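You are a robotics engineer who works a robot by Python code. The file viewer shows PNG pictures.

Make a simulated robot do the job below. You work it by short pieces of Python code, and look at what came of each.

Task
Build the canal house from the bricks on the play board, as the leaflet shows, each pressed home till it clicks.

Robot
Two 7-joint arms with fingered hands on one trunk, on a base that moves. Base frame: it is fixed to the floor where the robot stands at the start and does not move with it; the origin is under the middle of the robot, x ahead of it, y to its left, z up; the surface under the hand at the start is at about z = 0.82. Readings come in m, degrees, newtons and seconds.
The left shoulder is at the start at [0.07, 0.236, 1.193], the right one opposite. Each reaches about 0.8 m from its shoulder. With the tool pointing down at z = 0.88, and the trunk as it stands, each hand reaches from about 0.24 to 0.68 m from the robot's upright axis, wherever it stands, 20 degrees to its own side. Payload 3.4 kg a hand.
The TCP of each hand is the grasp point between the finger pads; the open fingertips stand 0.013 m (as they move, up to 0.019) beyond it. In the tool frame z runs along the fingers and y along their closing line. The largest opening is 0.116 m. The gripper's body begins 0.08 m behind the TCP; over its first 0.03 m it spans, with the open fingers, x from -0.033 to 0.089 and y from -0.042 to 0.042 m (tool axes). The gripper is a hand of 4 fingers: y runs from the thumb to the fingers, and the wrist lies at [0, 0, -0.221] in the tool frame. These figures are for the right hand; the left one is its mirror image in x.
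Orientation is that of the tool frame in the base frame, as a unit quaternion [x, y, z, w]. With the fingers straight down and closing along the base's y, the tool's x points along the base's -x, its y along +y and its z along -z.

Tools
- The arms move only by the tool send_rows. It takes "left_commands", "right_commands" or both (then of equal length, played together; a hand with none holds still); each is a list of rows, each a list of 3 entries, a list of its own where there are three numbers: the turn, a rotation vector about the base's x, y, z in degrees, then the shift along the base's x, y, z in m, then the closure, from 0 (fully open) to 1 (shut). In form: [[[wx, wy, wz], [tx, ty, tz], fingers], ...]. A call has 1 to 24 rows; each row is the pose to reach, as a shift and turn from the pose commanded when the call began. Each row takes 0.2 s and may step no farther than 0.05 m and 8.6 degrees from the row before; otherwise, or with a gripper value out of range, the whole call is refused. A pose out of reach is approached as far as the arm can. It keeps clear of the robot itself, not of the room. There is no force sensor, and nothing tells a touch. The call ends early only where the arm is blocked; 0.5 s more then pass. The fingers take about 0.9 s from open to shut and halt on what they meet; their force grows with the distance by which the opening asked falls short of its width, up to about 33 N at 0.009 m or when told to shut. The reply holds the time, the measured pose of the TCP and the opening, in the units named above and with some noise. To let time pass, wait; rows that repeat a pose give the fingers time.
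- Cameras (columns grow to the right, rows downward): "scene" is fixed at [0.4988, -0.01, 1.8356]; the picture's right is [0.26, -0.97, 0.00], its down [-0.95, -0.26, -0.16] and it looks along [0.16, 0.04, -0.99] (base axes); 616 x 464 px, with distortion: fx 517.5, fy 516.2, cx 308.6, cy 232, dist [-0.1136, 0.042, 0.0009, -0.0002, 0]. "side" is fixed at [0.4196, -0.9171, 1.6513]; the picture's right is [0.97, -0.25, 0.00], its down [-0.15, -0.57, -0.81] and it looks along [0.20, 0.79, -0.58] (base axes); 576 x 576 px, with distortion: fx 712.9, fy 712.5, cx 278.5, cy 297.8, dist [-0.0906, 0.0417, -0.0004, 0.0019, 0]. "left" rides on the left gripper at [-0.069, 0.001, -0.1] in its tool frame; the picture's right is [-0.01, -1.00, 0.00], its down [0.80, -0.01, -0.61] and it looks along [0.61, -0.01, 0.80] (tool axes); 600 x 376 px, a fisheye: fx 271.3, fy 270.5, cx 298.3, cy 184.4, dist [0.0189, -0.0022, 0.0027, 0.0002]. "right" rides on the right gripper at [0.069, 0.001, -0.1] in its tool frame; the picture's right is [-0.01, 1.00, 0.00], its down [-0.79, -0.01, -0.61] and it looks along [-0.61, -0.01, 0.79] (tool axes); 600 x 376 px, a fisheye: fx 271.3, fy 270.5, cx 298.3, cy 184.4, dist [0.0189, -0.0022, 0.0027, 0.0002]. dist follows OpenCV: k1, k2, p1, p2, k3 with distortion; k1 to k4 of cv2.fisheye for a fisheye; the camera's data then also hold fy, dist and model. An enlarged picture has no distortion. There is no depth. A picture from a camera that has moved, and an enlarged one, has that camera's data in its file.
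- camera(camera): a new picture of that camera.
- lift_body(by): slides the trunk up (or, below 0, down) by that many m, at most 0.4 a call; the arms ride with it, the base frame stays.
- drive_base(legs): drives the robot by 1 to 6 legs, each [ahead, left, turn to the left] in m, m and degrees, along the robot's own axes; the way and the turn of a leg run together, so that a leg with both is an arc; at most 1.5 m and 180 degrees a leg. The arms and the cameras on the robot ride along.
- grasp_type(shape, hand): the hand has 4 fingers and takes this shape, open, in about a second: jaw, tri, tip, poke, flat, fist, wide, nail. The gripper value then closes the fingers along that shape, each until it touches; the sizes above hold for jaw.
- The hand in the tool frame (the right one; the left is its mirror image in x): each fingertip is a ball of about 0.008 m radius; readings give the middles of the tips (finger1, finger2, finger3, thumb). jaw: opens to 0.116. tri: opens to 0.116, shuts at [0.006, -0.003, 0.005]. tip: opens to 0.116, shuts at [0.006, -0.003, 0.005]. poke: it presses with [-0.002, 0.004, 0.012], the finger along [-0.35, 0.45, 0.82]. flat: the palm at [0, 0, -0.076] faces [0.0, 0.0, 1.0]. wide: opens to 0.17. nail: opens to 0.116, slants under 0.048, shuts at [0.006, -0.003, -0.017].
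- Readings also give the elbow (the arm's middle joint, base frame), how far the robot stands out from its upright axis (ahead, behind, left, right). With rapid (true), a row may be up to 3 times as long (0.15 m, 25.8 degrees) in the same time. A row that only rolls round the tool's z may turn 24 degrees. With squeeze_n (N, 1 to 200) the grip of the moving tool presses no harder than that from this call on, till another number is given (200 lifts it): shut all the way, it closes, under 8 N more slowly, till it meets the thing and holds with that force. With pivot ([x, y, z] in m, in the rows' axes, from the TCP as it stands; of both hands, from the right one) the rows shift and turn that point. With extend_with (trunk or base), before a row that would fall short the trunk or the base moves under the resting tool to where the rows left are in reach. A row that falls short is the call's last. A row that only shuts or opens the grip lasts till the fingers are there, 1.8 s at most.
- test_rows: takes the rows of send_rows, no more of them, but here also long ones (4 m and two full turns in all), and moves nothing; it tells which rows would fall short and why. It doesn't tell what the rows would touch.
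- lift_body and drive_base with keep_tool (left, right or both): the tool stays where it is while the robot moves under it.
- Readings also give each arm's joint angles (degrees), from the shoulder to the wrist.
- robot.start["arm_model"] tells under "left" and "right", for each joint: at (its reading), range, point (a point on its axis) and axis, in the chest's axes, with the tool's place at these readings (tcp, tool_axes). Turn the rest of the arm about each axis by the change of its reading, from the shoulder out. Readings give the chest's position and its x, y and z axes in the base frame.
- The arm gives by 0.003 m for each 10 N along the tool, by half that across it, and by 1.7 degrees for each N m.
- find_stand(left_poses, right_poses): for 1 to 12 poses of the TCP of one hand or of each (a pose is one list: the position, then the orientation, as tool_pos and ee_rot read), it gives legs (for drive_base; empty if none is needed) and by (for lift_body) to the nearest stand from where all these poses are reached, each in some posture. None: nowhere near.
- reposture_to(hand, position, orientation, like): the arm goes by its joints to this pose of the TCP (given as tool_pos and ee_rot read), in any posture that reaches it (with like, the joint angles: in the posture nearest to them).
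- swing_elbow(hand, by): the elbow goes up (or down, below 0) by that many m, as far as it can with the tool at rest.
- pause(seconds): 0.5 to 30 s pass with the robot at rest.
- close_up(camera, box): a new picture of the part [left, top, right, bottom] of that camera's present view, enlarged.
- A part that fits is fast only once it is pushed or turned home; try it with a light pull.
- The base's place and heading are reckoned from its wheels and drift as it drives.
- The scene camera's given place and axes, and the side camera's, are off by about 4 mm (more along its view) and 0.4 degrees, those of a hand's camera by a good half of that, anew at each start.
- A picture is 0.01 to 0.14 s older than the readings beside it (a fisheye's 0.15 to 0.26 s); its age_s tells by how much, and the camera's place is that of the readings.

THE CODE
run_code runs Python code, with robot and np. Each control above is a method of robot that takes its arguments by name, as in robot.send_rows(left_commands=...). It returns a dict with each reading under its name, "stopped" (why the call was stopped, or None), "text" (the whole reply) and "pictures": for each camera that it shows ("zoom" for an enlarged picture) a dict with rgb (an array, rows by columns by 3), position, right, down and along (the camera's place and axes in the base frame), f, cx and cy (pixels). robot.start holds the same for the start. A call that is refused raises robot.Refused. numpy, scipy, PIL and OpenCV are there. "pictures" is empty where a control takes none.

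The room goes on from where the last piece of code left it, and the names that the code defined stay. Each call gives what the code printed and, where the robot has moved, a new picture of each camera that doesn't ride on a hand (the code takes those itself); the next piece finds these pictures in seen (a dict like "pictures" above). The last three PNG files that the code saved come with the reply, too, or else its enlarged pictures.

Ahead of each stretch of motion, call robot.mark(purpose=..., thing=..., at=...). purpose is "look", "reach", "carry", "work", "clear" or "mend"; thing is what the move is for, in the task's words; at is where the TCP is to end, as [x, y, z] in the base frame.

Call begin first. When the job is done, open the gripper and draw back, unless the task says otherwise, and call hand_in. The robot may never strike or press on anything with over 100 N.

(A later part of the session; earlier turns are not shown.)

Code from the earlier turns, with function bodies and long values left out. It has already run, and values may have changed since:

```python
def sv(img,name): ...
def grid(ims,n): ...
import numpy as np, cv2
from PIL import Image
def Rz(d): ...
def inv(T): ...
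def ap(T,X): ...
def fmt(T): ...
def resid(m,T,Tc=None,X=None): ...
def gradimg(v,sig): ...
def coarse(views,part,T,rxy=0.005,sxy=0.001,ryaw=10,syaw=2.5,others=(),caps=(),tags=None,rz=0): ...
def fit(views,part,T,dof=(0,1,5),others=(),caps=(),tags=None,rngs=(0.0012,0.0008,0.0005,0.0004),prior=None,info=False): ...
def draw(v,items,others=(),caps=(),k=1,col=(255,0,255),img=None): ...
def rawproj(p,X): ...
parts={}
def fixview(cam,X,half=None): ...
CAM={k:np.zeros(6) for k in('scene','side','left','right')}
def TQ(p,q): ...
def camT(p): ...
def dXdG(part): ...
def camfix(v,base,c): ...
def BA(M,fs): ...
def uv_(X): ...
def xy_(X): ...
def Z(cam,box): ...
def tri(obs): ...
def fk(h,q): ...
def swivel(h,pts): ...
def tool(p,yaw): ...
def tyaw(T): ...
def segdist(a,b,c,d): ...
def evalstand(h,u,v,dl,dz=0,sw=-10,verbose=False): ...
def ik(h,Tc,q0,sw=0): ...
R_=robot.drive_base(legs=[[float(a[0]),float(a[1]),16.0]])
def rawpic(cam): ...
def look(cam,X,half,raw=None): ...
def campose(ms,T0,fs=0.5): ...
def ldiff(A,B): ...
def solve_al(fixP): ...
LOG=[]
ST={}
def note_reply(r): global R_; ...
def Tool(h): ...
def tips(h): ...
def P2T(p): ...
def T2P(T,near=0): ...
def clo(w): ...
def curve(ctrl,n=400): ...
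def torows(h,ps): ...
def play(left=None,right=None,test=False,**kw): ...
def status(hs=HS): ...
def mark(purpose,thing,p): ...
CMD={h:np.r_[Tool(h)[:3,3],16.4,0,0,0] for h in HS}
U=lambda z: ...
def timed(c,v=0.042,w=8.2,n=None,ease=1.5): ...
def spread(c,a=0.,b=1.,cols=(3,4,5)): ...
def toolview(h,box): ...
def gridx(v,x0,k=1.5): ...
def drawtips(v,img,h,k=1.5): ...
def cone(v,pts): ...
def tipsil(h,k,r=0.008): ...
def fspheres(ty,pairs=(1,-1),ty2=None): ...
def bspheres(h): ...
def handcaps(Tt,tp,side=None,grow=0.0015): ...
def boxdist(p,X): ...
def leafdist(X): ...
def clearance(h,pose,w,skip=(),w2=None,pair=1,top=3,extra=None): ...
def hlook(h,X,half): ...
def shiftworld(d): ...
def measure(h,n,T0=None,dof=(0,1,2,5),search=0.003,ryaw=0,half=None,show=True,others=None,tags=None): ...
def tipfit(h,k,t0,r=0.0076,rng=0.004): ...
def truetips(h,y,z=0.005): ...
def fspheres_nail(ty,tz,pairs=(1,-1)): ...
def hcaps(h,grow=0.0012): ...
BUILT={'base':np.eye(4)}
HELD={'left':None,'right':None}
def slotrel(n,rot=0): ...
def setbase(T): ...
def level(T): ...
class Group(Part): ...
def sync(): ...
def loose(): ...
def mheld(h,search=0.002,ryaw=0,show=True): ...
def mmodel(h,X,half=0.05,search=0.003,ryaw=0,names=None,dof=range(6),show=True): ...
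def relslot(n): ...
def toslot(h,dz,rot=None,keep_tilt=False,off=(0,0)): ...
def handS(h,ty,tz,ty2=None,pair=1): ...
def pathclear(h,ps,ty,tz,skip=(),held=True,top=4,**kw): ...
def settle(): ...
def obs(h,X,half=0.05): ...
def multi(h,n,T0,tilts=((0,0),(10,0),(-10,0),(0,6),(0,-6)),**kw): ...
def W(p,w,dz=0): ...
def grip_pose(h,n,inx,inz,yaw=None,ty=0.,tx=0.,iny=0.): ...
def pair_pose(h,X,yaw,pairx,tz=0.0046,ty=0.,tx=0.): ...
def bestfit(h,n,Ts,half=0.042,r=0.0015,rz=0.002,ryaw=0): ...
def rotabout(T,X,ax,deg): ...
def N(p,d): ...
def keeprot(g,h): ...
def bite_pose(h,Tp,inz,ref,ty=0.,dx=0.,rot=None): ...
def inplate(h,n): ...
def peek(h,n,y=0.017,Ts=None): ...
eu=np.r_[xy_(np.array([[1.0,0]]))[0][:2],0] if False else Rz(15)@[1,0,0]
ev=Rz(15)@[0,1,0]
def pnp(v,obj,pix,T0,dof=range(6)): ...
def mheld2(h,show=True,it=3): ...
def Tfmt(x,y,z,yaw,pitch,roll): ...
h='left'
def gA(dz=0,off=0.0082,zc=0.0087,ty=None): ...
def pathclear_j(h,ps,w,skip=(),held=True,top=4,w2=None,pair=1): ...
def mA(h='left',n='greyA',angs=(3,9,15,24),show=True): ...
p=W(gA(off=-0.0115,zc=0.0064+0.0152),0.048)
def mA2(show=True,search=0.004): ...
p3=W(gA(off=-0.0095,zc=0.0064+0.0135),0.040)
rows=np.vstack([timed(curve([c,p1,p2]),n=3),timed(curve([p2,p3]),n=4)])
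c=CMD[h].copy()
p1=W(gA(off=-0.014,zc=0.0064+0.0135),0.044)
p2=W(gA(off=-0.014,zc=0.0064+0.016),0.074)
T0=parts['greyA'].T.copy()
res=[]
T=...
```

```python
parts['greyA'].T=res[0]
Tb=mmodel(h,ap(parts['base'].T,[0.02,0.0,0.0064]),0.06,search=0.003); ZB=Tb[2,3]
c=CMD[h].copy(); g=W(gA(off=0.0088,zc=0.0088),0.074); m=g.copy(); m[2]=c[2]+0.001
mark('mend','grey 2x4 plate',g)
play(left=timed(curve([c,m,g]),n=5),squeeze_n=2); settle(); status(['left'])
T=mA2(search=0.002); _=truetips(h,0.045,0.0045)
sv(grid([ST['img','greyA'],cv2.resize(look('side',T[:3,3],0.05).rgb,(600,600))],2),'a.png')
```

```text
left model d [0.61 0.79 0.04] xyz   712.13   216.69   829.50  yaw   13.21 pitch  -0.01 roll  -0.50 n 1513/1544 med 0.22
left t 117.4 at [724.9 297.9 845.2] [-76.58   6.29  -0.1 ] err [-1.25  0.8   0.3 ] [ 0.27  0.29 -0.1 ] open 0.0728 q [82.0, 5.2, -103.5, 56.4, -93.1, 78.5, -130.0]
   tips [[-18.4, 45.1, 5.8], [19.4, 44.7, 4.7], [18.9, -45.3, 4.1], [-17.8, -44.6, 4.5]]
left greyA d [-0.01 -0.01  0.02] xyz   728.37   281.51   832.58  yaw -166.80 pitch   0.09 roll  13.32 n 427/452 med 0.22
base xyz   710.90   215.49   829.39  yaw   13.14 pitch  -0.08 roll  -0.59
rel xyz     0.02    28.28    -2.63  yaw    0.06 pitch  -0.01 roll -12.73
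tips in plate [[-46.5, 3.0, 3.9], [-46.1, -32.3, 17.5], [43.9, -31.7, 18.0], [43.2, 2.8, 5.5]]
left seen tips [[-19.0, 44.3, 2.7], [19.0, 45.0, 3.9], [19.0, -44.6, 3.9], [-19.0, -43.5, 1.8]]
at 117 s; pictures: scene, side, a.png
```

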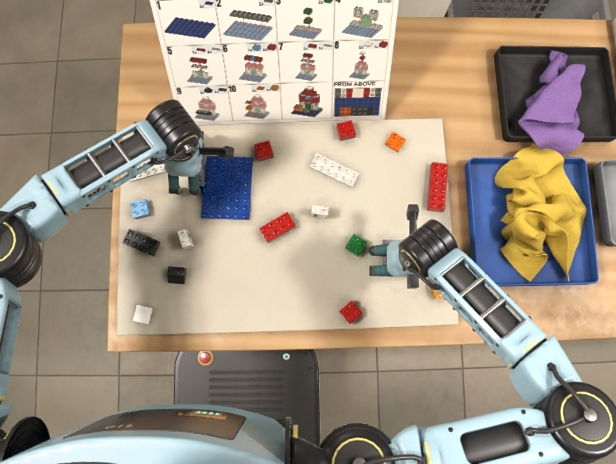

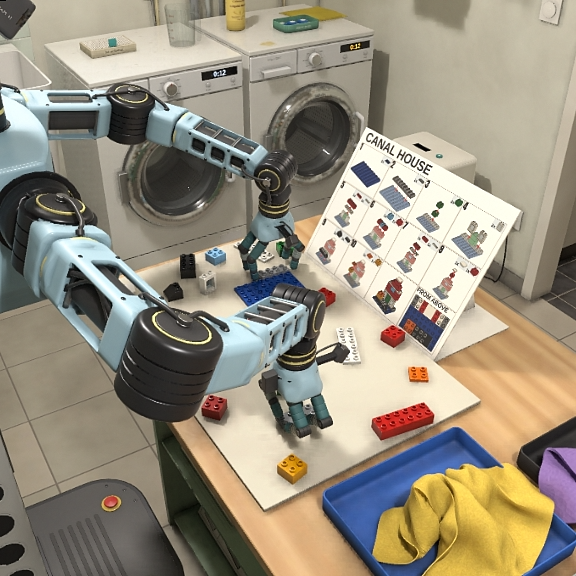

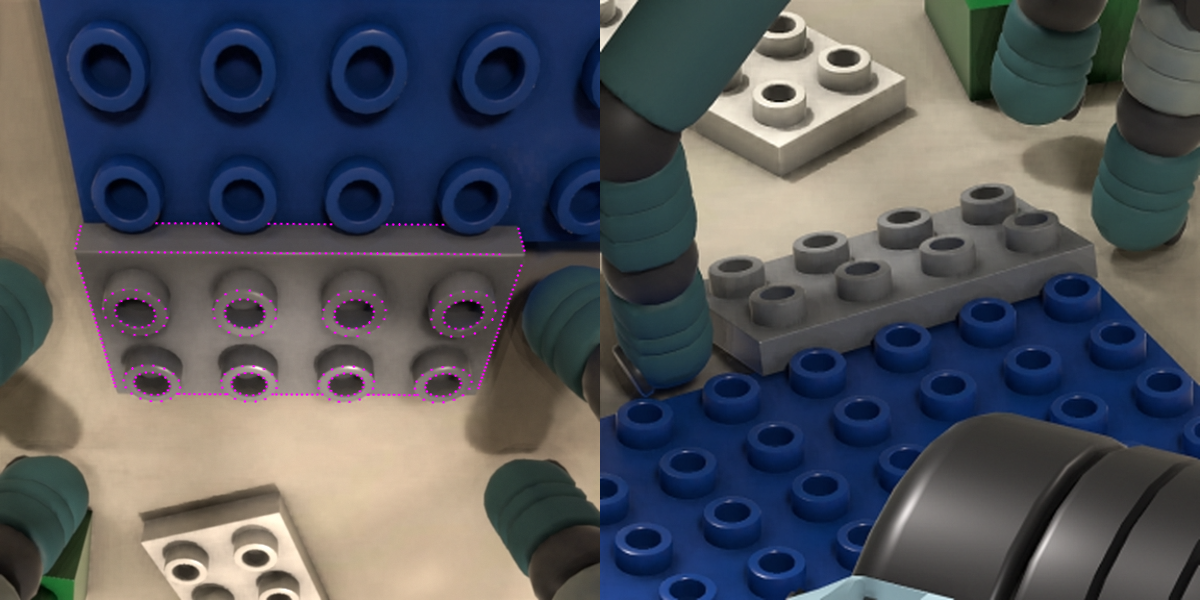

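```python
Tp=parts['greyA'].T; Tc=P2T(CMD[h]); tw=ap(Tc,tips(h))
vs=look('side',Tp[:3,3],0.062)
g_=Group(BUILT); capsL=[(q,r) for q,r in hcaps(h)]
Ts=coarse([vs],parts['greyA'],Tp,rxy=0.005,sxy=0.00075,rz=0.0,ryaw=0,syaw=1.0,others=[],caps=capsL)
Ts,st,ms=fit([vs],parts['greyA'],Ts,dof=(0,1),others=[],caps=capsL,info=True); print(st,np.round((Ts[:3,3]-Tp[:3,3])*1000,2))
im=draw(vs,[(parts['greyA'],Ts)],[],capsL)
im=cv2.resize(im,None,fx=2,fy=2,interpolation=cv2.INTER_CUBIC)
A=Ts@inv(Tp)
for k in range(4):
    X=ap(A,tw[k]); q=vs.proj(X[None]); q=(q[0] if isinstance(q,tuple) else q)[0]; rad=0.0078*vs.f/np.linalg.norm(X-vs.T[:3,3])
    cv2.circle(im,(int(round((q[0]+.5)*2*16)),int(round((q[1]+.5)*2*16))),int(rad*2*16),(255,255,0),1,cv2.LINE_AA,4)
Image.fromarray(im).save('a.png'); print(vs.f/np.linalg.norm(Tp[:3,3]-vs.T[:3,3])*2/1000,'px/mm')
vh=hlook(h,Tp[:3,3],0.062); im=cv2.resize(draw(vh,[(parts['greyA'],Tp)],[],capsL),None,fx=2,fy=2,interpolation=cv2.INTER_CUBIC)
def circ3(v,X,r,n=60):
    d=X-v.T[:3,3]; D=np.linalg.norm(d); d/=D; e1=np.cross(d,[0.3,0.5,0.8]); e1/=np.linalg.norm(e1); e2=np.cross(d,e1); a=np.linspace(0,2*np.pi,n)
    P=X-d*r*r/D+np.sqrt(1-(r/D)**2)*r*(np.cos(a)[:,None]*e1+np.sin(a)[:,None]*e2); q=v.proj(P); return (q[0] if isinstance(q,tuple) else q)[:,:2]
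for k in range(4):
    cv2.polylines(im,[np.int32((circ3(vh,tw[k],0.0078)+.5)*2*16)],True,(255,255,0),1,cv2.LINE_AA,4)
Image.fromarray(im).save('b.png'); print(CAM['left'],CAM['right'])
```

```text
{'n': 414, 'nvis': 452, 'med': 0.2760890012629899} [-0.86  1.04 -0.29]
9.266189070504732 px/mm
[ 0.0003899   0.0009924   0.00188836  0.00245611 -0.00070541  0.00105991] [ 1.06609972e-05  5.75008548e-04 -6.61727348e-04 -2.09246380e-03
  6.14911142e-05 -2.80123336e-04]
at 117 s; pictures: a.png, b.png
```

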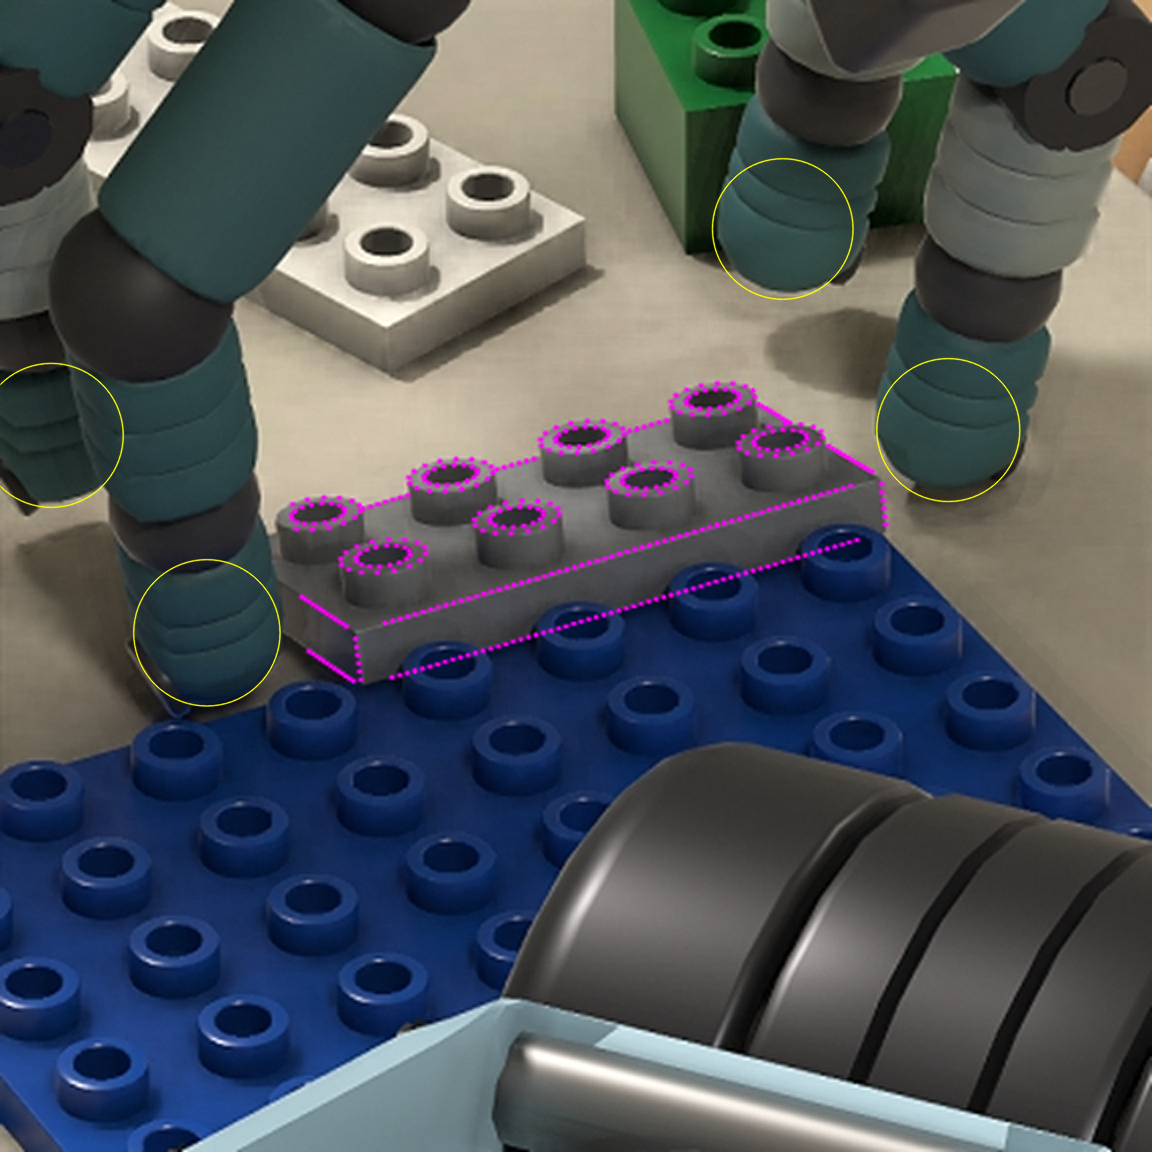

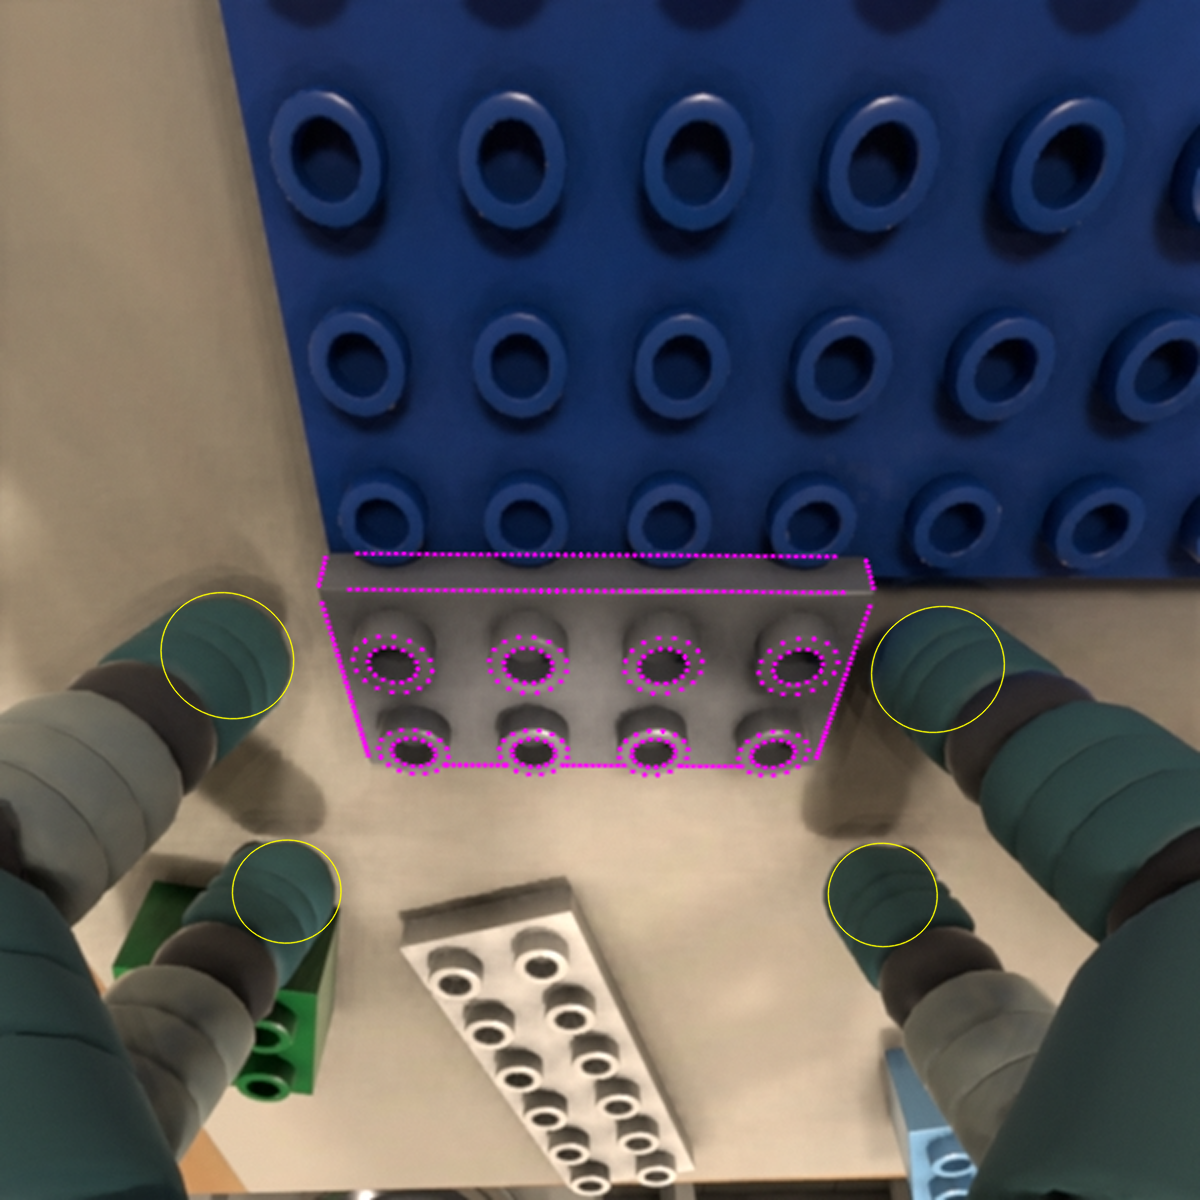

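```python
c=CMD[h].copy(); Tl=level(Tp); p=c.copy(); p[:3]+=Tl[:3,:3]@[0.0011,0.0016,-0.0014]
rows=[W(p,0.071),W(p,0.0675),W(p,0.064),W(p,0.0605),W(p,0.057)]
play(left=rows,squeeze_n=2); settle(); status(['left'])
T=mA2(search=0.002)
sv(grid([ST['img','greyA'],cv2.resize(look('side',T[:3,3],0.05).rgb,(600,600))],2),'a.png')
```

```text
left t 119.7 at [724.6 295.2 845.5] [-76.64   6.36  -0.23] err [-0.82 -0.1   2.01] [ 0.21  0.36 -0.23] open 0.0566 q [81.8, 4.9, -103.5, 56.1, -93.0, 78.4, -130.0]
   tips [[-19.3, 36.9, 5.1], [19.4, 33.8, 5.1], [19.7, -34.1, 4.3], [-17.9, -37.9, 5.4]]
left greyA d [-0.01 -0.01 -0.03] xyz   727.98   282.37   831.95  yaw -166.78 pitch   0.16 roll  13.15 n 421/431 med 0.23
base xyz   710.68   216.16   828.63  yaw   13.17 pitch  -0.11 roll  -0.48
rel xyz    -0.07    28.49    -2.63  yaw    0.05 pitch  -0.05 roll -12.67
tips in plate [[-37.4, 6.3, 2.9], [-34.3, -30.2, 15.6], [33.5, -30.3, 16.7], [37.4, 4.9, 3.3]]
at 120 s; pictures: scene, side, a.png
```

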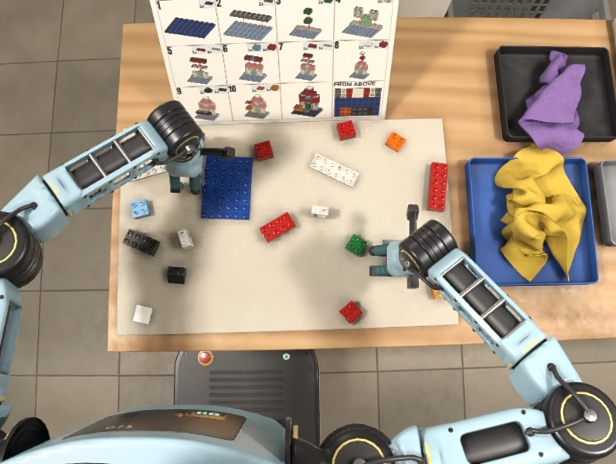

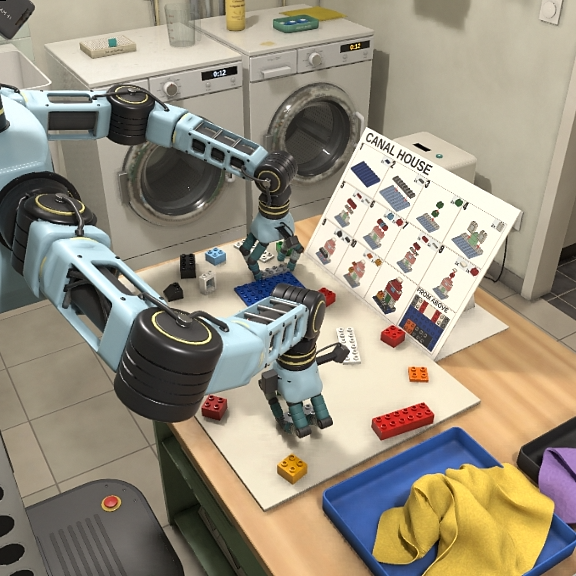

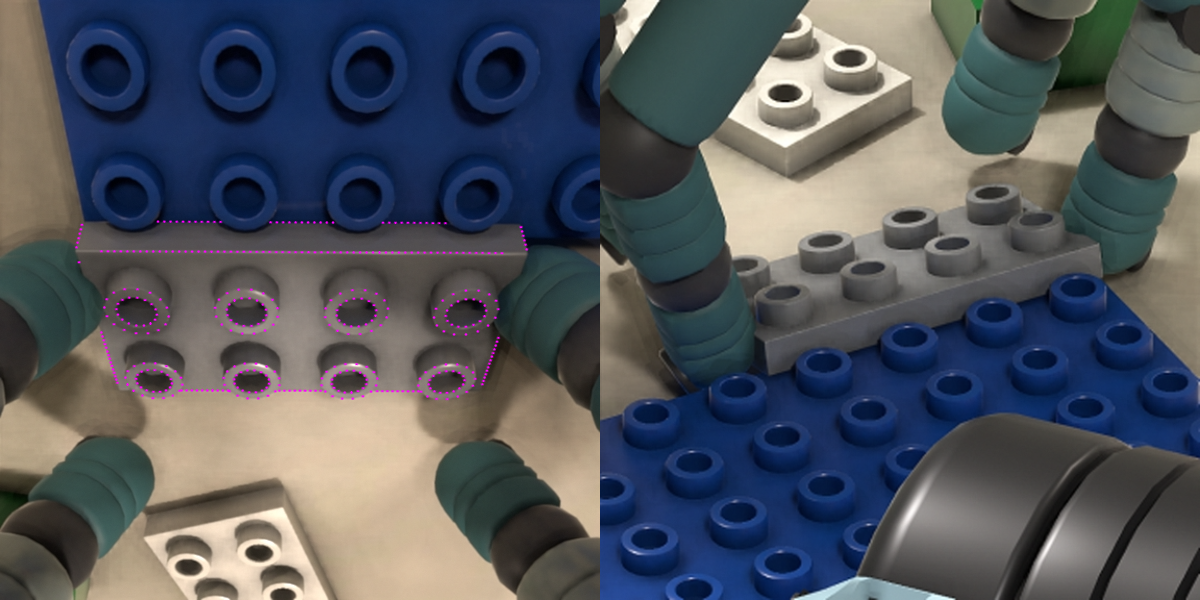

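```python
HELD[h]=('greyA',inv(P2T(CMD[h]))@parts['greyA'].T)
c=CMD[h].copy(); p=c.copy(); p[2]+=0.014
mark('carry','grey 2x4 plate',toslot(h,0.008))
play(left=timed(curve([c,p]),n=3)); settle(); status(['left'])
T=mheld2(h); print('tips in plate',(ap(inv(HELD[h][1]),tips(h))*1000).round(1).tolist())
sv(grid([ST['img','greyA'],cv2.resize(look('side',T[:3,3],0.05).rgb,(600,600))],2),'a.png')
```

```text
left t 121.4 at [725.  295.1 856.2] [-76.61   6.33  -0.24] err [-0.47 -0.27 -1.24] [ 0.24  0.33 -0.24] open 0.0565 q [83.2, 5.8, -103.0, 58.1, -92.6, 79.7, -129.2]
   tips [[-18.5, 36.0, 5.3], [19.8, 36.3, 4.5], [18.6, -36.1, 4.3], [-18.0, -35.5, 4.9]]
left greyA d [-0.18  0.95 -0.52] xyz   727.39   283.75   842.90  yaw -164.65 pitch  -5.49 roll  13.04 n 134/439 med 0.89
   in tool xyz   -13.17    -0.74    13.25  yaw  -91.62 pitch   5.69 roll -160.94 moved [ 1.16 -0.26  3.19]
tips in plate [[-35.6, 9.8, 8.8], [-36.9, -26.1, 22.2], [35.2, -29.2, 15.9], [35.5, 5.2, 3.3]]
at 121 s; pictures: scene, side, a.png
```

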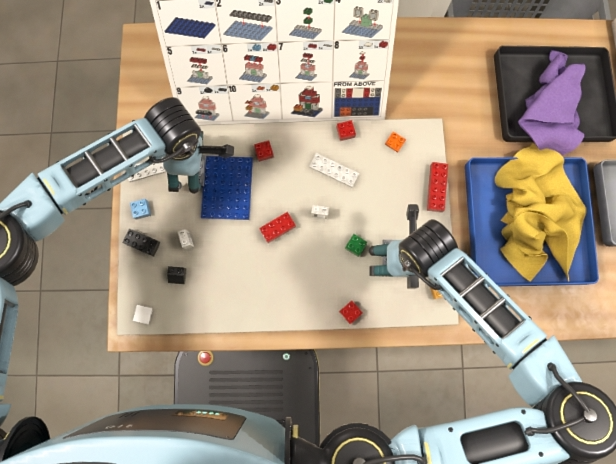

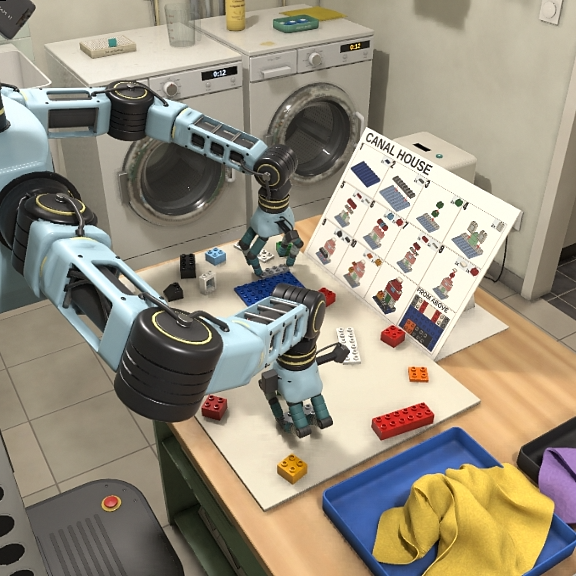

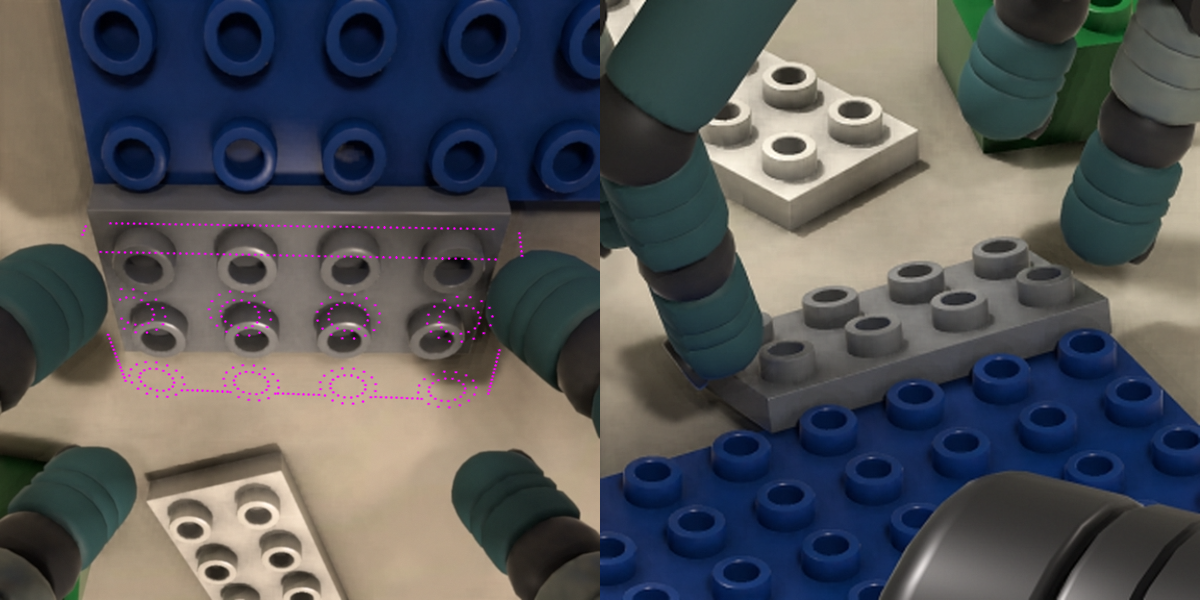

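```python
HELD[h]=None
parts['greyA'].T=Tp.copy(); T=mA2(search=0.004)
for e in LOG[-6:]:
    r=e['r']; print(r['time'],r['left_opening'],(np.array(r['left_fingertips'])*1000).round(1).tolist(),np.round(r['left_tool_pos'],4))
print(R_['text'])
sv(grid([ST['img','greyA'],cv2.resize(look('side',T[:3,3],0.05).rgb,(600,600))],2),'a.png')
```

```text
left greyA d [ 0.   -0.    0.01] xyz   728.45   282.10   832.95  yaw -166.86 pitch   0.08 roll  13.10 n 416/429 med 0.18
base xyz   711.14   215.78   829.87  yaw   13.12 pitch  -0.07 roll  -0.55
rel xyz    -0.08    28.63    -2.78  yaw    0.02 pitch  -0.01 roll -12.55
tips in plate [[-36.1, 8.1, 15.8], [-36.4, -27.9, 29.1], [36.0, -26.6, 29.0], [35.4, 7.8, 16.5]]
116.9 0.0728 [[-18.4, 45.1, 5.8], [19.4, 44.7, 4.7], [18.9, -45.3, 4.1], [-17.8, -44.6, 4.5]] [0.7253 0.2976 0.8449]
117.4 0.0728 [[-18.4, 45.1, 5.8], [19.4, 44.7, 4.7], [18.9, -45.3, 4.1], [-17.8, -44.6, 4.5]] [0.7253 0.2972 0.8449]
119.2 0.0556 [[-19.1, 36.4, 5.1], [19.5, 32.8, 5.5], [18.9, -33.3, 3.8], [-17.9, -36.6, 4.1]] [0.724  0.2955 0.8441]
119.7 0.0566 [[-19.3, 36.9, 5.1], [19.4, 33.8, 5.1], [19.7, -34.1, 4.3], [-17.9, -37.9, 5.4]] [0.724  0.2957 0.8441]
120.9 0.0567 [[-18.5, 36.0, 5.3], [19.8, 36.3, 4.5], [18.6, -36.1, 4.3], [-18.0, -35.5, 4.9]] [0.7246 0.2961 0.8571]
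121.4 0.0565 [[-18.5, 36.0, 5.3], [19.8, 36.3, 4.5], [18.6, -36.1, 4.3], [-18.0, -35.5, 4.9]] [0.7246 0.296  0.857 ]
time: 121.4
left_tool_pos: [0.7246, 0.296, 0.857]
left_ee_rot: [0.619, 0.784, 0.033, -0.044]
left_opening: 0.0565
left_shape: jaw
left_fingertips: [[-0.0185, 0.036, 0.0053], [0.0198, 0.0363, 0.0045], [0.0186, -0.0361, 0.0043], [-0.018, -0.0355, 0.0049]]
left_joint angles: [83.2, 5.8, -103.0, 58.1, -92.6, 79.7, -129.2]
left_elbow: [0.475, 0.4244, 1.1573]
right_tool_pos: [0.6524, -0.1516, 0.8414]
right_ee_rot: [0.992, 0.126, -0.001, -0.002]
right_opening: 0.0211
right_shape: nail
right_fingertips: [[0.0186, 0.0182, -0.0171], [-0.0192, 0.0188, -0.017], [-0.0202, -0.0176, -0.0164], [0.0193, -0.0198, -0.0161]]
right_joint angles: [70.8, 87.9, -96.2, 121.2, -104.4, 68.7, -52.1]
right_elbow: [0.4582, -0.3566, 1.1783]
trunk travel left (down, up): [-0.702, 0.238]
robot x, y, heading: [0.2108, 0.1021, 16.5]
stands out: [0.613, 0.263, 0.307, 0.574]
chest position: [0.2172, 0.1014, 1.1951]
chest axes: [[0.9595, 0.2817, -0.0026], [-0.2817, 0.9595, 0.0014], [0.0029, -0.0006, 1.0]]
at 121 s; pictures: a.png
```

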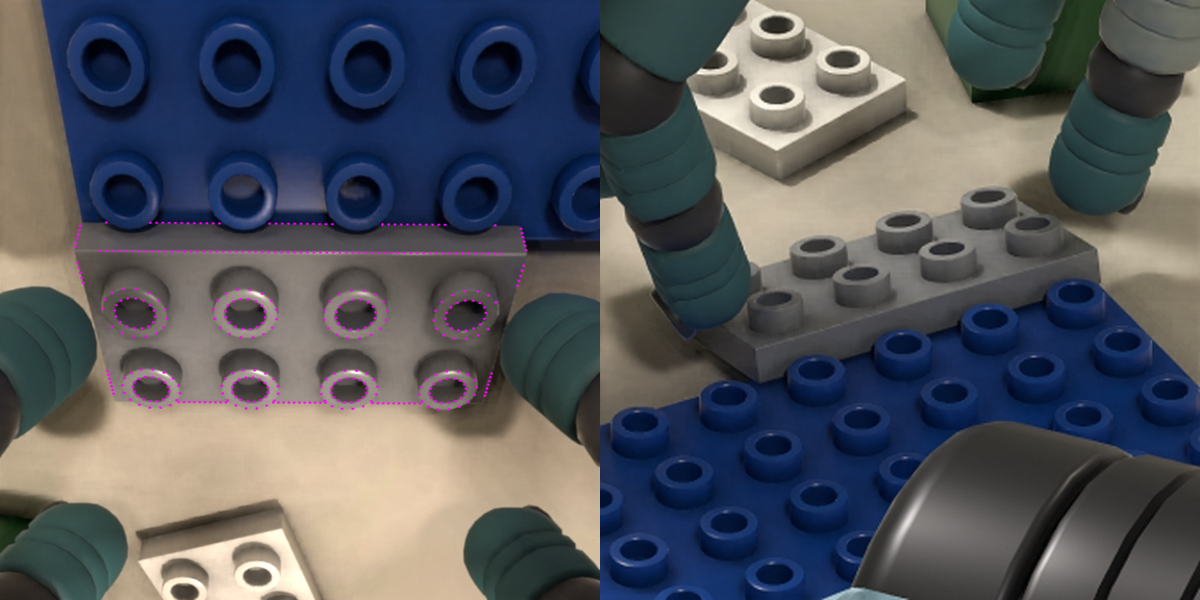

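```python
c=CMD[h].copy(); g=c.copy(); g[2]=0.8448; g=W(g,0.071); m=W(c,0.072)
mark('mend','grey 2x4 plate',g)
play(left=np.vstack([[m],timed(curve([m,g]),n=3)]),squeeze_n=6); settle(); status(['left'])
T=mA2(search=0.002)
```

```text
left t 123.4 at [723.7 294.8 844.7] [-76.61   6.19  -0.13] err [-1.73 -0.53 -0.07] [ 0.24  0.19 -0.13] open 0.0716 q [82.0, 5.3, -103.5, 57.1, -93.2, 78.5, -129.4]
   tips [[-19.3, 43.8, 4.9], [18.4, 44.4, 5.4], [19.2, -44.5, 3.7], [-18.5, -44.3, 4.6]]
left greyA d [ 0.01 -0.01  0.  ] xyz   729.50   282.36   832.59  yaw -166.88 pitch   0.21 roll  13.22 n 428/453 med 0.19
base xyz   712.17   216.04   829.49  yaw   13.14 pitch  -0.09 roll  -0.59
rel xyz    -0.05    28.61    -2.72  yaw   -0.02 pitch  -0.12 roll -12.63
tips in plate [[-42.8, 6.2, 3.9], [-43.4, -29.6, 15.8], [45.5, -29.7, 18.0], [45.3, 5.6, 4.7]]
at 123 s; pictures: scene, side, 911_zoom.png, 912_zoom.png, 913_zoom.png
```

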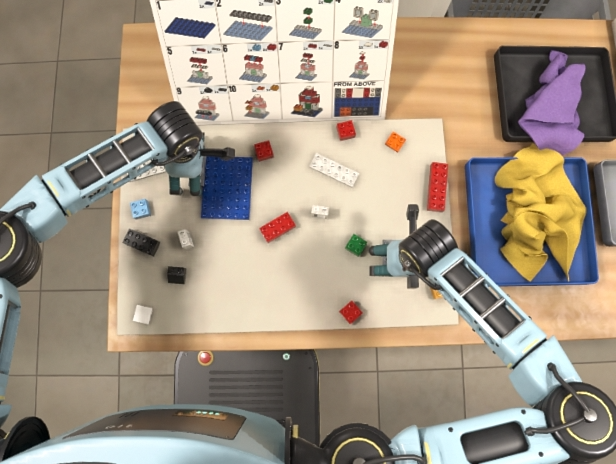

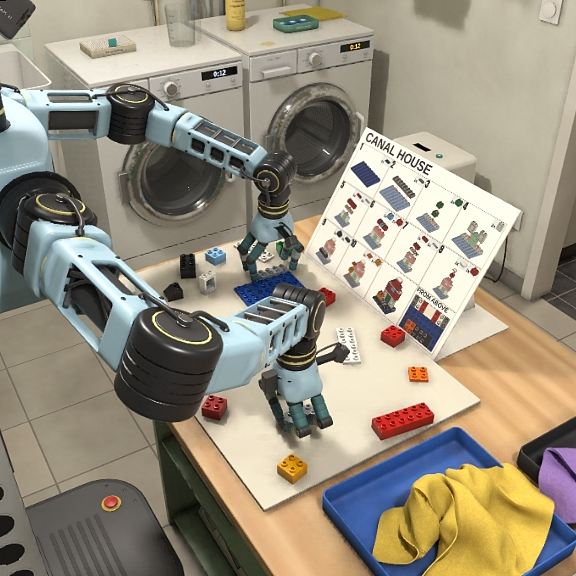

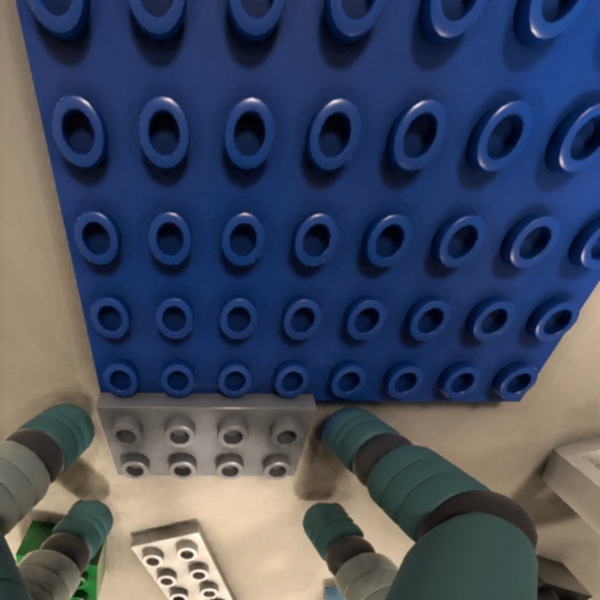

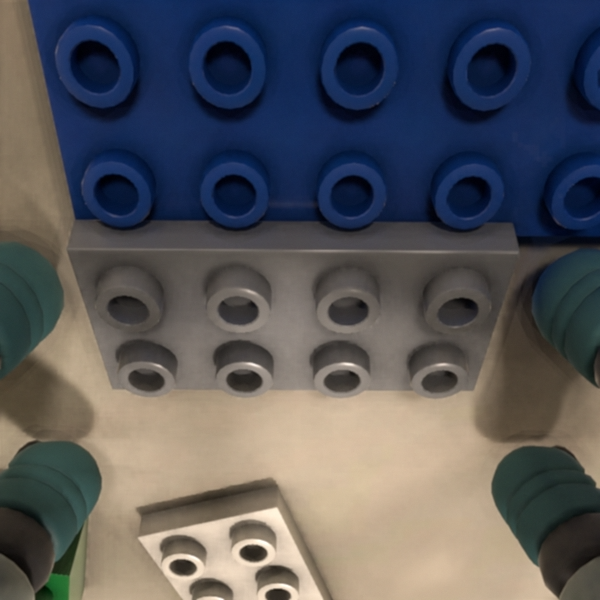

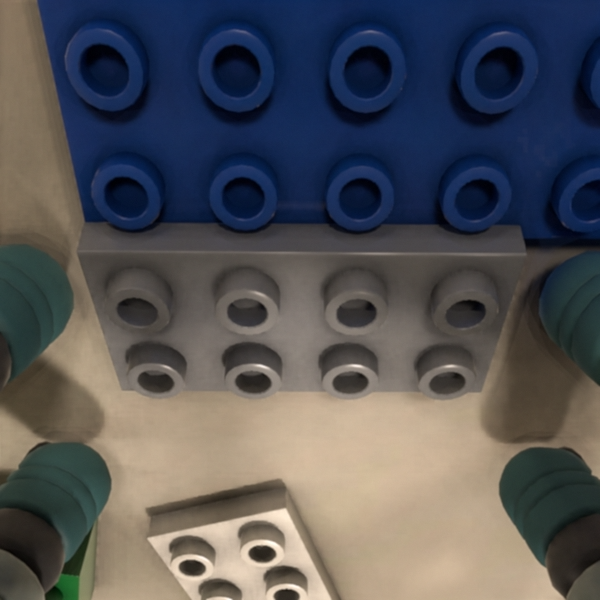

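```python
c=CMD[h].copy(); g=c.copy(); g[2]-=0.0003
for w in(0.0645,0.061,0.0575):
    play(left=[W(g,w)],squeeze_n=6); settle(); print('ask',w,'open',R_['left_opening'],(tips(h)*1000).round(1).tolist(),R_['left_tool_pos'])
    T=mA2(search=0.002); print('   in tool',fmt(inv(P2T(CMD[h]))@T))
sv(grid([ST['img','greyA'],cv2.resize(look('side',T[:3,3],0.05).rgb,(600,600))],2),'a.png')
```

```text
ask 0.0645 open 0.0641 [[-18.7, 39.9, 4.8], [19.6, 40.5, 5.1], [19.1, -39.4, 3.9], [-18.0, -39.5, 4.9]] [0.7235, 0.2953, 0.8436]
left greyA d [-0.01  0.    0.  ] xyz   728.61   282.38   832.99  yaw -166.84 pitch   0.13 roll  13.13 n 421/441 med 0.24
base xyz   712.01   216.07   829.84  yaw   13.13 pitch  -0.08 roll  -0.59
rel xyz    -0.77    28.76    -2.68  yaw    0.03 pitch  -0.05 roll -12.54
tips in plate [[-39.8, 5.7, 3.5], [-40.4, -30.6, 15.8], [39.5, -29.7, 16.9], [39.6, 5.0, 3.8]]
   in tool xyz   -14.46     0.13    10.06  yaw  -90.03 pitch  -0.12 roll -160.87
ask 0.061 open 0.0615 [[-18.8, 38.1, 5.1], [19.4, 37.9, 5.0], [18.7, -38.4, 3.8], [-18.3, -39.5, 4.8]] [0.7234, 0.2953, 0.8437]
left greyA d [-0.   -0.01  0.01] xyz   728.66   282.38   832.86  yaw -166.81 pitch   0.11 roll  13.12 n 422/438 med 0.24
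base xyz   712.05   216.04   829.69  yaw   13.13 pitch  -0.08 roll  -0.58
rel xyz    -0.75    28.80    -2.66  yaw    0.06 pitch  -0.03 roll -12.54
tips in plate [[-37.9, 5.8, 3.3], [-37.8, -30.3, 15.9], [38.5, -29.3, 17.0], [39.7, 5.4, 3.9]]
   in tool xyz   -14.48     0.18    10.18  yaw  -90.05 pitch  -0.11 roll -160.88
ask 0.0575 open 0.0552 [[-18.8, 35.8, 5.3], [18.9, 35.3, 4.5], [19.4, -35.1, 5.4], [-17.2, -35.5, 5.3]] [0.7229, 0.2961, 0.8487]
left greyA d [-0.02 -0.01  0.  ] xyz   728.26   281.94   828.68  yaw -166.74 pitch   0.07 roll  12.58 n 403/417 med 0.20
base xyz   712.45   215.61   825.17  yaw   13.45 pitch   0.01 roll  -0.16
rel xyz    -1.19    28.82    -2.72  yaw   -0.19 pitch  -0.08 roll -12.43
tips in plate [[-36.1, 6.3, 7.3], [-35.7, -29.2, 20.1], [34.7, -30.1, 19.5], [35.2, 4.7, 8.0]]
   in tool xyz   -15.26    -0.30    14.30  yaw  -90.12 pitch  -0.06 roll -161.42
at 128 s; pictures: scene, side, a.png
```

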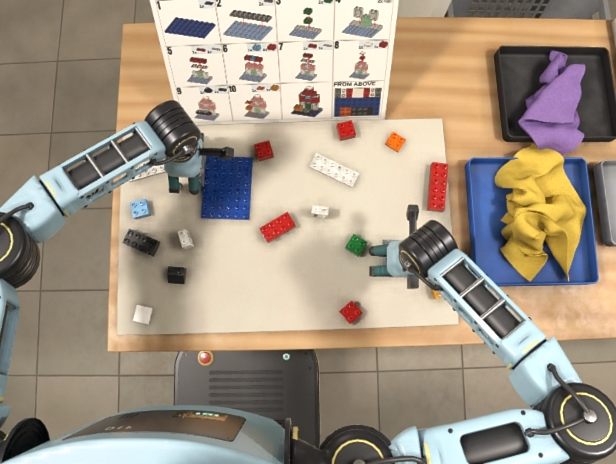

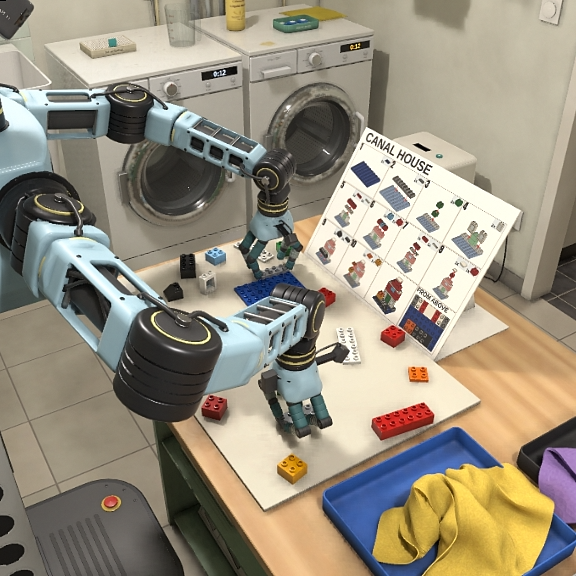

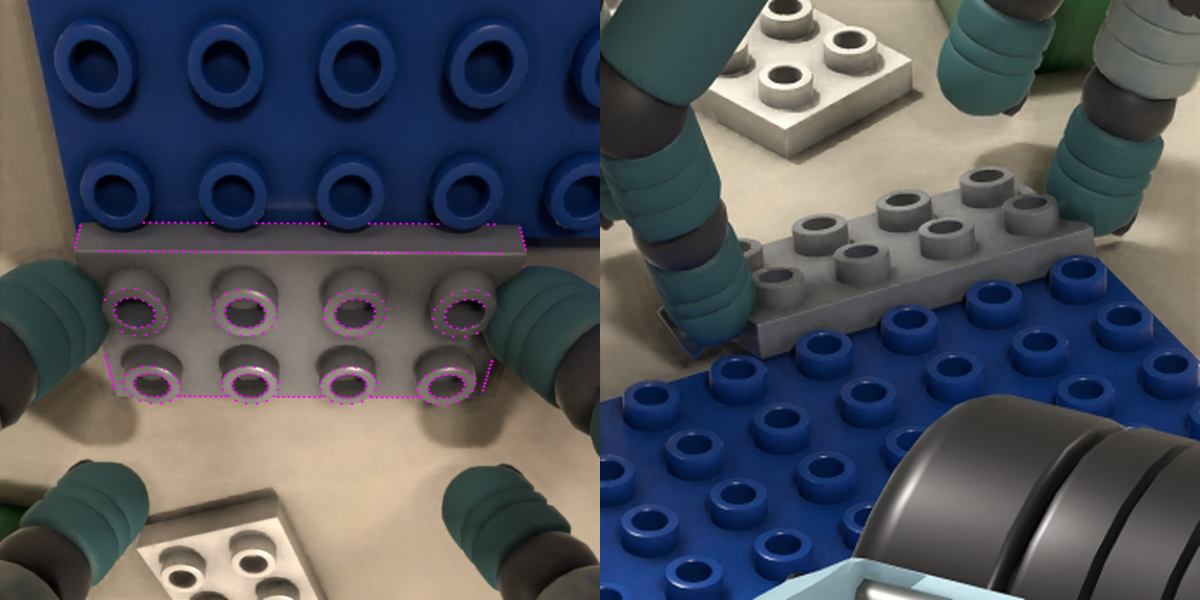

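```python
Tb=level(parts['base'].T); Tb[2,3]=0.8288; Tb[:2,3]=[0.7114,0.2160]; dA=Tb@inv(parts['base'].T); parts['greyA'].T=dA@parts['greyA'].T; setbase(Tb)
hr='right'; sync()
gR=toslot(hr,0.016,rot=180); print(np.round(gR,4))
def handpts(h,p,ty,tz): 
    S=handS(h,ty,tz); return ap(P2T(p),S[:,:3]),S[:,3]
def handdist(pl,pr,tl=(0.02,-0.017),tr=(0.0185,-0.017)):
    A,ra=handpts('left',pl,*tl); B,rb=handpts('right',pr,*tr)
    return float((np.linalg.norm(A[:,None]-B[None],axis=2)-ra[:,None]-rb[None]).min()*1000)
for vv,tx in((0.20,0),(0.23,0),(0.18,-13),(0.20,-13),(0.22,-13)):
    pl=np.r_[Rz(15)@[0.77,vv,0.895],13,0,tx,0]; print(vv,tx,round(handdist(pl,gR,(0.066,0.005)),1),round(handdist(pl,gR),1))
print(pathclear(hr,[toslot(hr,0.0,rot=180)],0.0185,-0.017,held=False,top=5))
c=CMD[hr].copy(); m1=c.copy(); m1[2]=0.915; m2=gR.copy(); m2[2]=0.925
rowsR=timed(spread(curve([c,m1,m2,gR]),0.15,0.8),v=0.035); print(len(rowsR),pathclear(hr,rowsR,0.0185,-0.017)); print(play(right=rowsR,test=True))
```

```text
[  0.6647   0.2062   0.8514 200.5545  11.3318  14.8829   0.819 ]
0.2 0 42.6 53.3
0.23 0 64.5 77.2
0.18 -13 36.0 44.1
0.2 -13 45.5 64.0
0.22 -13 59.1 81.8
{'winA': 0.1, 'base': 3.0, 'greyA': 31.2, 'red4': 37.9, 'black': 59.7}
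14 {'winA': 5.2, 'greyA': 9.5, 'base': 12.0, 'greenB': 22.4}
right hand would fall short: row 12, 13 (row 12: the arm would meet the other arm; short by 0.004 m and 0.0 degrees; another posture of the arm reaches the last pose; with extend_with the robot looks for a place from which the rows are in reach)
right fingertips at the last pose, as now bent (base frame): [[0.683, 0.198, 0.876], [0.648, 0.185, 0.868], [0.637, 0.218, 0.859], [0.672, 0.232, 0.867]]
at 128 s; pictures: scene, side
```

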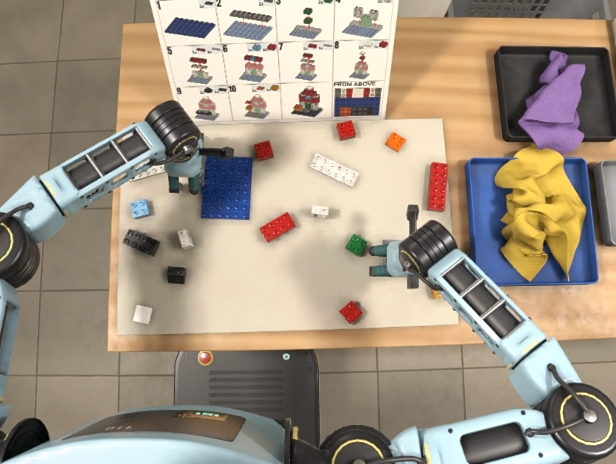

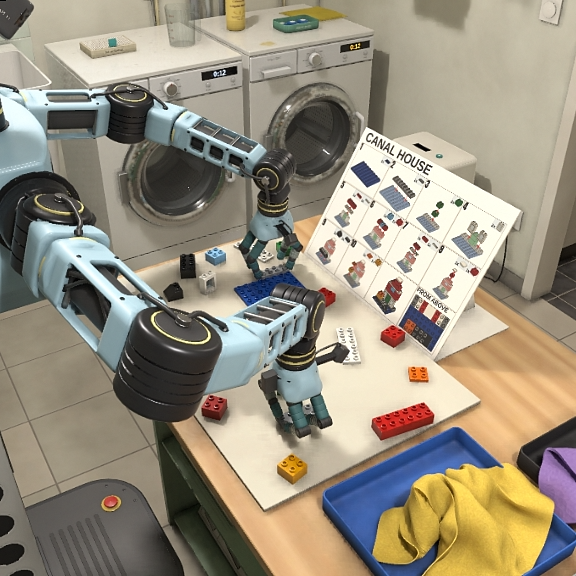

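```python
h='left'
Tbm=mmodel(h,ap(parts['base'].T,[0.0,0.0,0.0064-0.003]),0.07,search=0.005)
print('before',fmt(parts['winA'].T)); T0=parts['winA'].T.copy(); T0[2,3]=Tbm[2,3]
Tw=measure(h,'winA',T0,dof=(0,1,5),search=0.004,ryaw=6); 
Twr=inv(Tbm)@Tw; print('in base',fmt(Twr))
im=ST['img','winA']
v=look('scene',Tw[:3,3],0.07)
sv(grid([im,cv2.resize(v.rgb,(600,450))],2),'a.png')
setbase(Tb); parts['winA'].T=level(Tb@Twr); parts['winA'].T[2,3]=0.8288
g0=toslot(hr,0.0,rot=180); S=handS(hr,0.0185,-0.017); X=ap(P2T(g0),S[:,:3]); d=boxdist(parts['winA'],X)-S[:,3]; k=np.argsort(d)[:4]
print(np.c_[S[k]*1000,ap(inv(Tb),X[k])*1000,d[k]*1000].round(1))
L_,W_,H_=parts['winA'].dims(); print((ap(Twr,[[x,y,0] for x in(-L_/2,L_/2) for y in(-W_/2,W_/2)])*1000).round(1),H_)
```

```text
left model d [ 1.1  -0.42 -3.74] xyz   712.50   215.58   825.06  yaw   13.46 pitch  -0.04 roll  -0.31 n 1843/1896 med 0.24
before xyz   589.51   259.39   830.53  yaw -145.51 pitch   0.00 roll   0.00
left winA d [-1.32 -0.69  0.  ] xyz   588.19   258.70   825.06  yaw -144.70 pitch   0.00 roll   0.00 n 224/232 med 0.59
in base xyz  -110.87    70.86     0.46  yaw -158.16 pitch   0.08 roll  -0.30
[[-19.  -58.8 -49.4  10.  -81.1  67.2  34.9   2.5]
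 [-19.  -54.7 -54.3  10.1 -81.9  64.4  40.7   2.8]
 [-19.  -54.9 -46.3   9.8 -80.1  62.8  32.9   5.2]
 [-19.  -50.6 -59.3  10.3 -82.7  61.6  46.4   5.6]]
[[ -99.2   83.9    0.5]
 [ -93.4   69.6    0.4]
 [-128.3   72.2    0.5]
 [-122.6   57.9    0.4]] 0.037855818878946464
at 128 s; pictures: a.png
```

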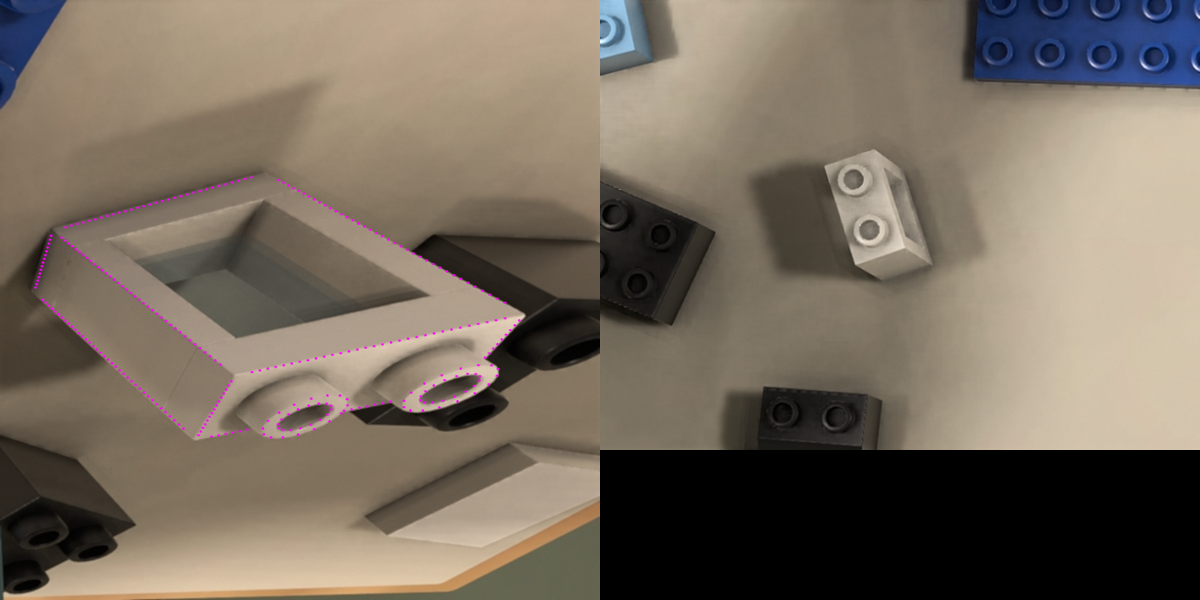

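```python
h='left'
gR=toslot(hr,0.018,rot=180,off=(0.005,-0.003))
c=CMD[hr].copy(); m1=c.copy(); m1[2]=0.925; m2=gR.copy(); m2[2]=0.925; m2[:3]+=0.004*eu
rowsR=timed(spread(curve([c,m1,m2,gR]),0.15,0.8),v=0.032,n=17)
c=CMD[h].copy(); o=W(c,0.072,0.002); pl=np.r_[Rz(15)@[0.785,0.215,0.900],0,0,-8,clo(0.056)]; m=o.copy(); m[2]=0.90; m[6]=clo(0.07); m3=pl.copy(); m3[2]=0.905
rowsL=np.vstack([[o],timed(spread(curve([o,m,m3,pl]),0.15,1.0),n=14)])
print(len(rowsR),pathclear(hr,rowsR,0.0185,-0.017)); print(len(rowsL),pathclear_j(h,rowsL[1:],0.07))
print(min(handdist(rowsL[min(i,len(rowsL)-1)],rowsR[i],(0.043,0.005)) for i in range(len(rowsR))))
t=play(left=rowsL,right=rowsR,test=True); print(t)
```

```text
17 {'greyA': 11.2, 'base': 13.6, 'winA': 13.6, 'greenB': 22.0}
15 {'greyA': 6.5, 'base': 8.7, 'board': 13.6, 'greenA': 14.6}
79.68880538083403
every row is in reach
left fingertips at the last pose, as now bent (base frame): [[0.72, 0.446, 0.889], [0.682, 0.445, 0.891], [0.682, 0.375, 0.899], [0.719, 0.374, 0.899]]
right fingertips at the last pose, as now bent (base frame): [[0.688, 0.196, 0.878], [0.653, 0.183, 0.87], [0.643, 0.217, 0.861], [0.677, 0.231, 0.869]]
at 128 s; pictures: scene, side
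```

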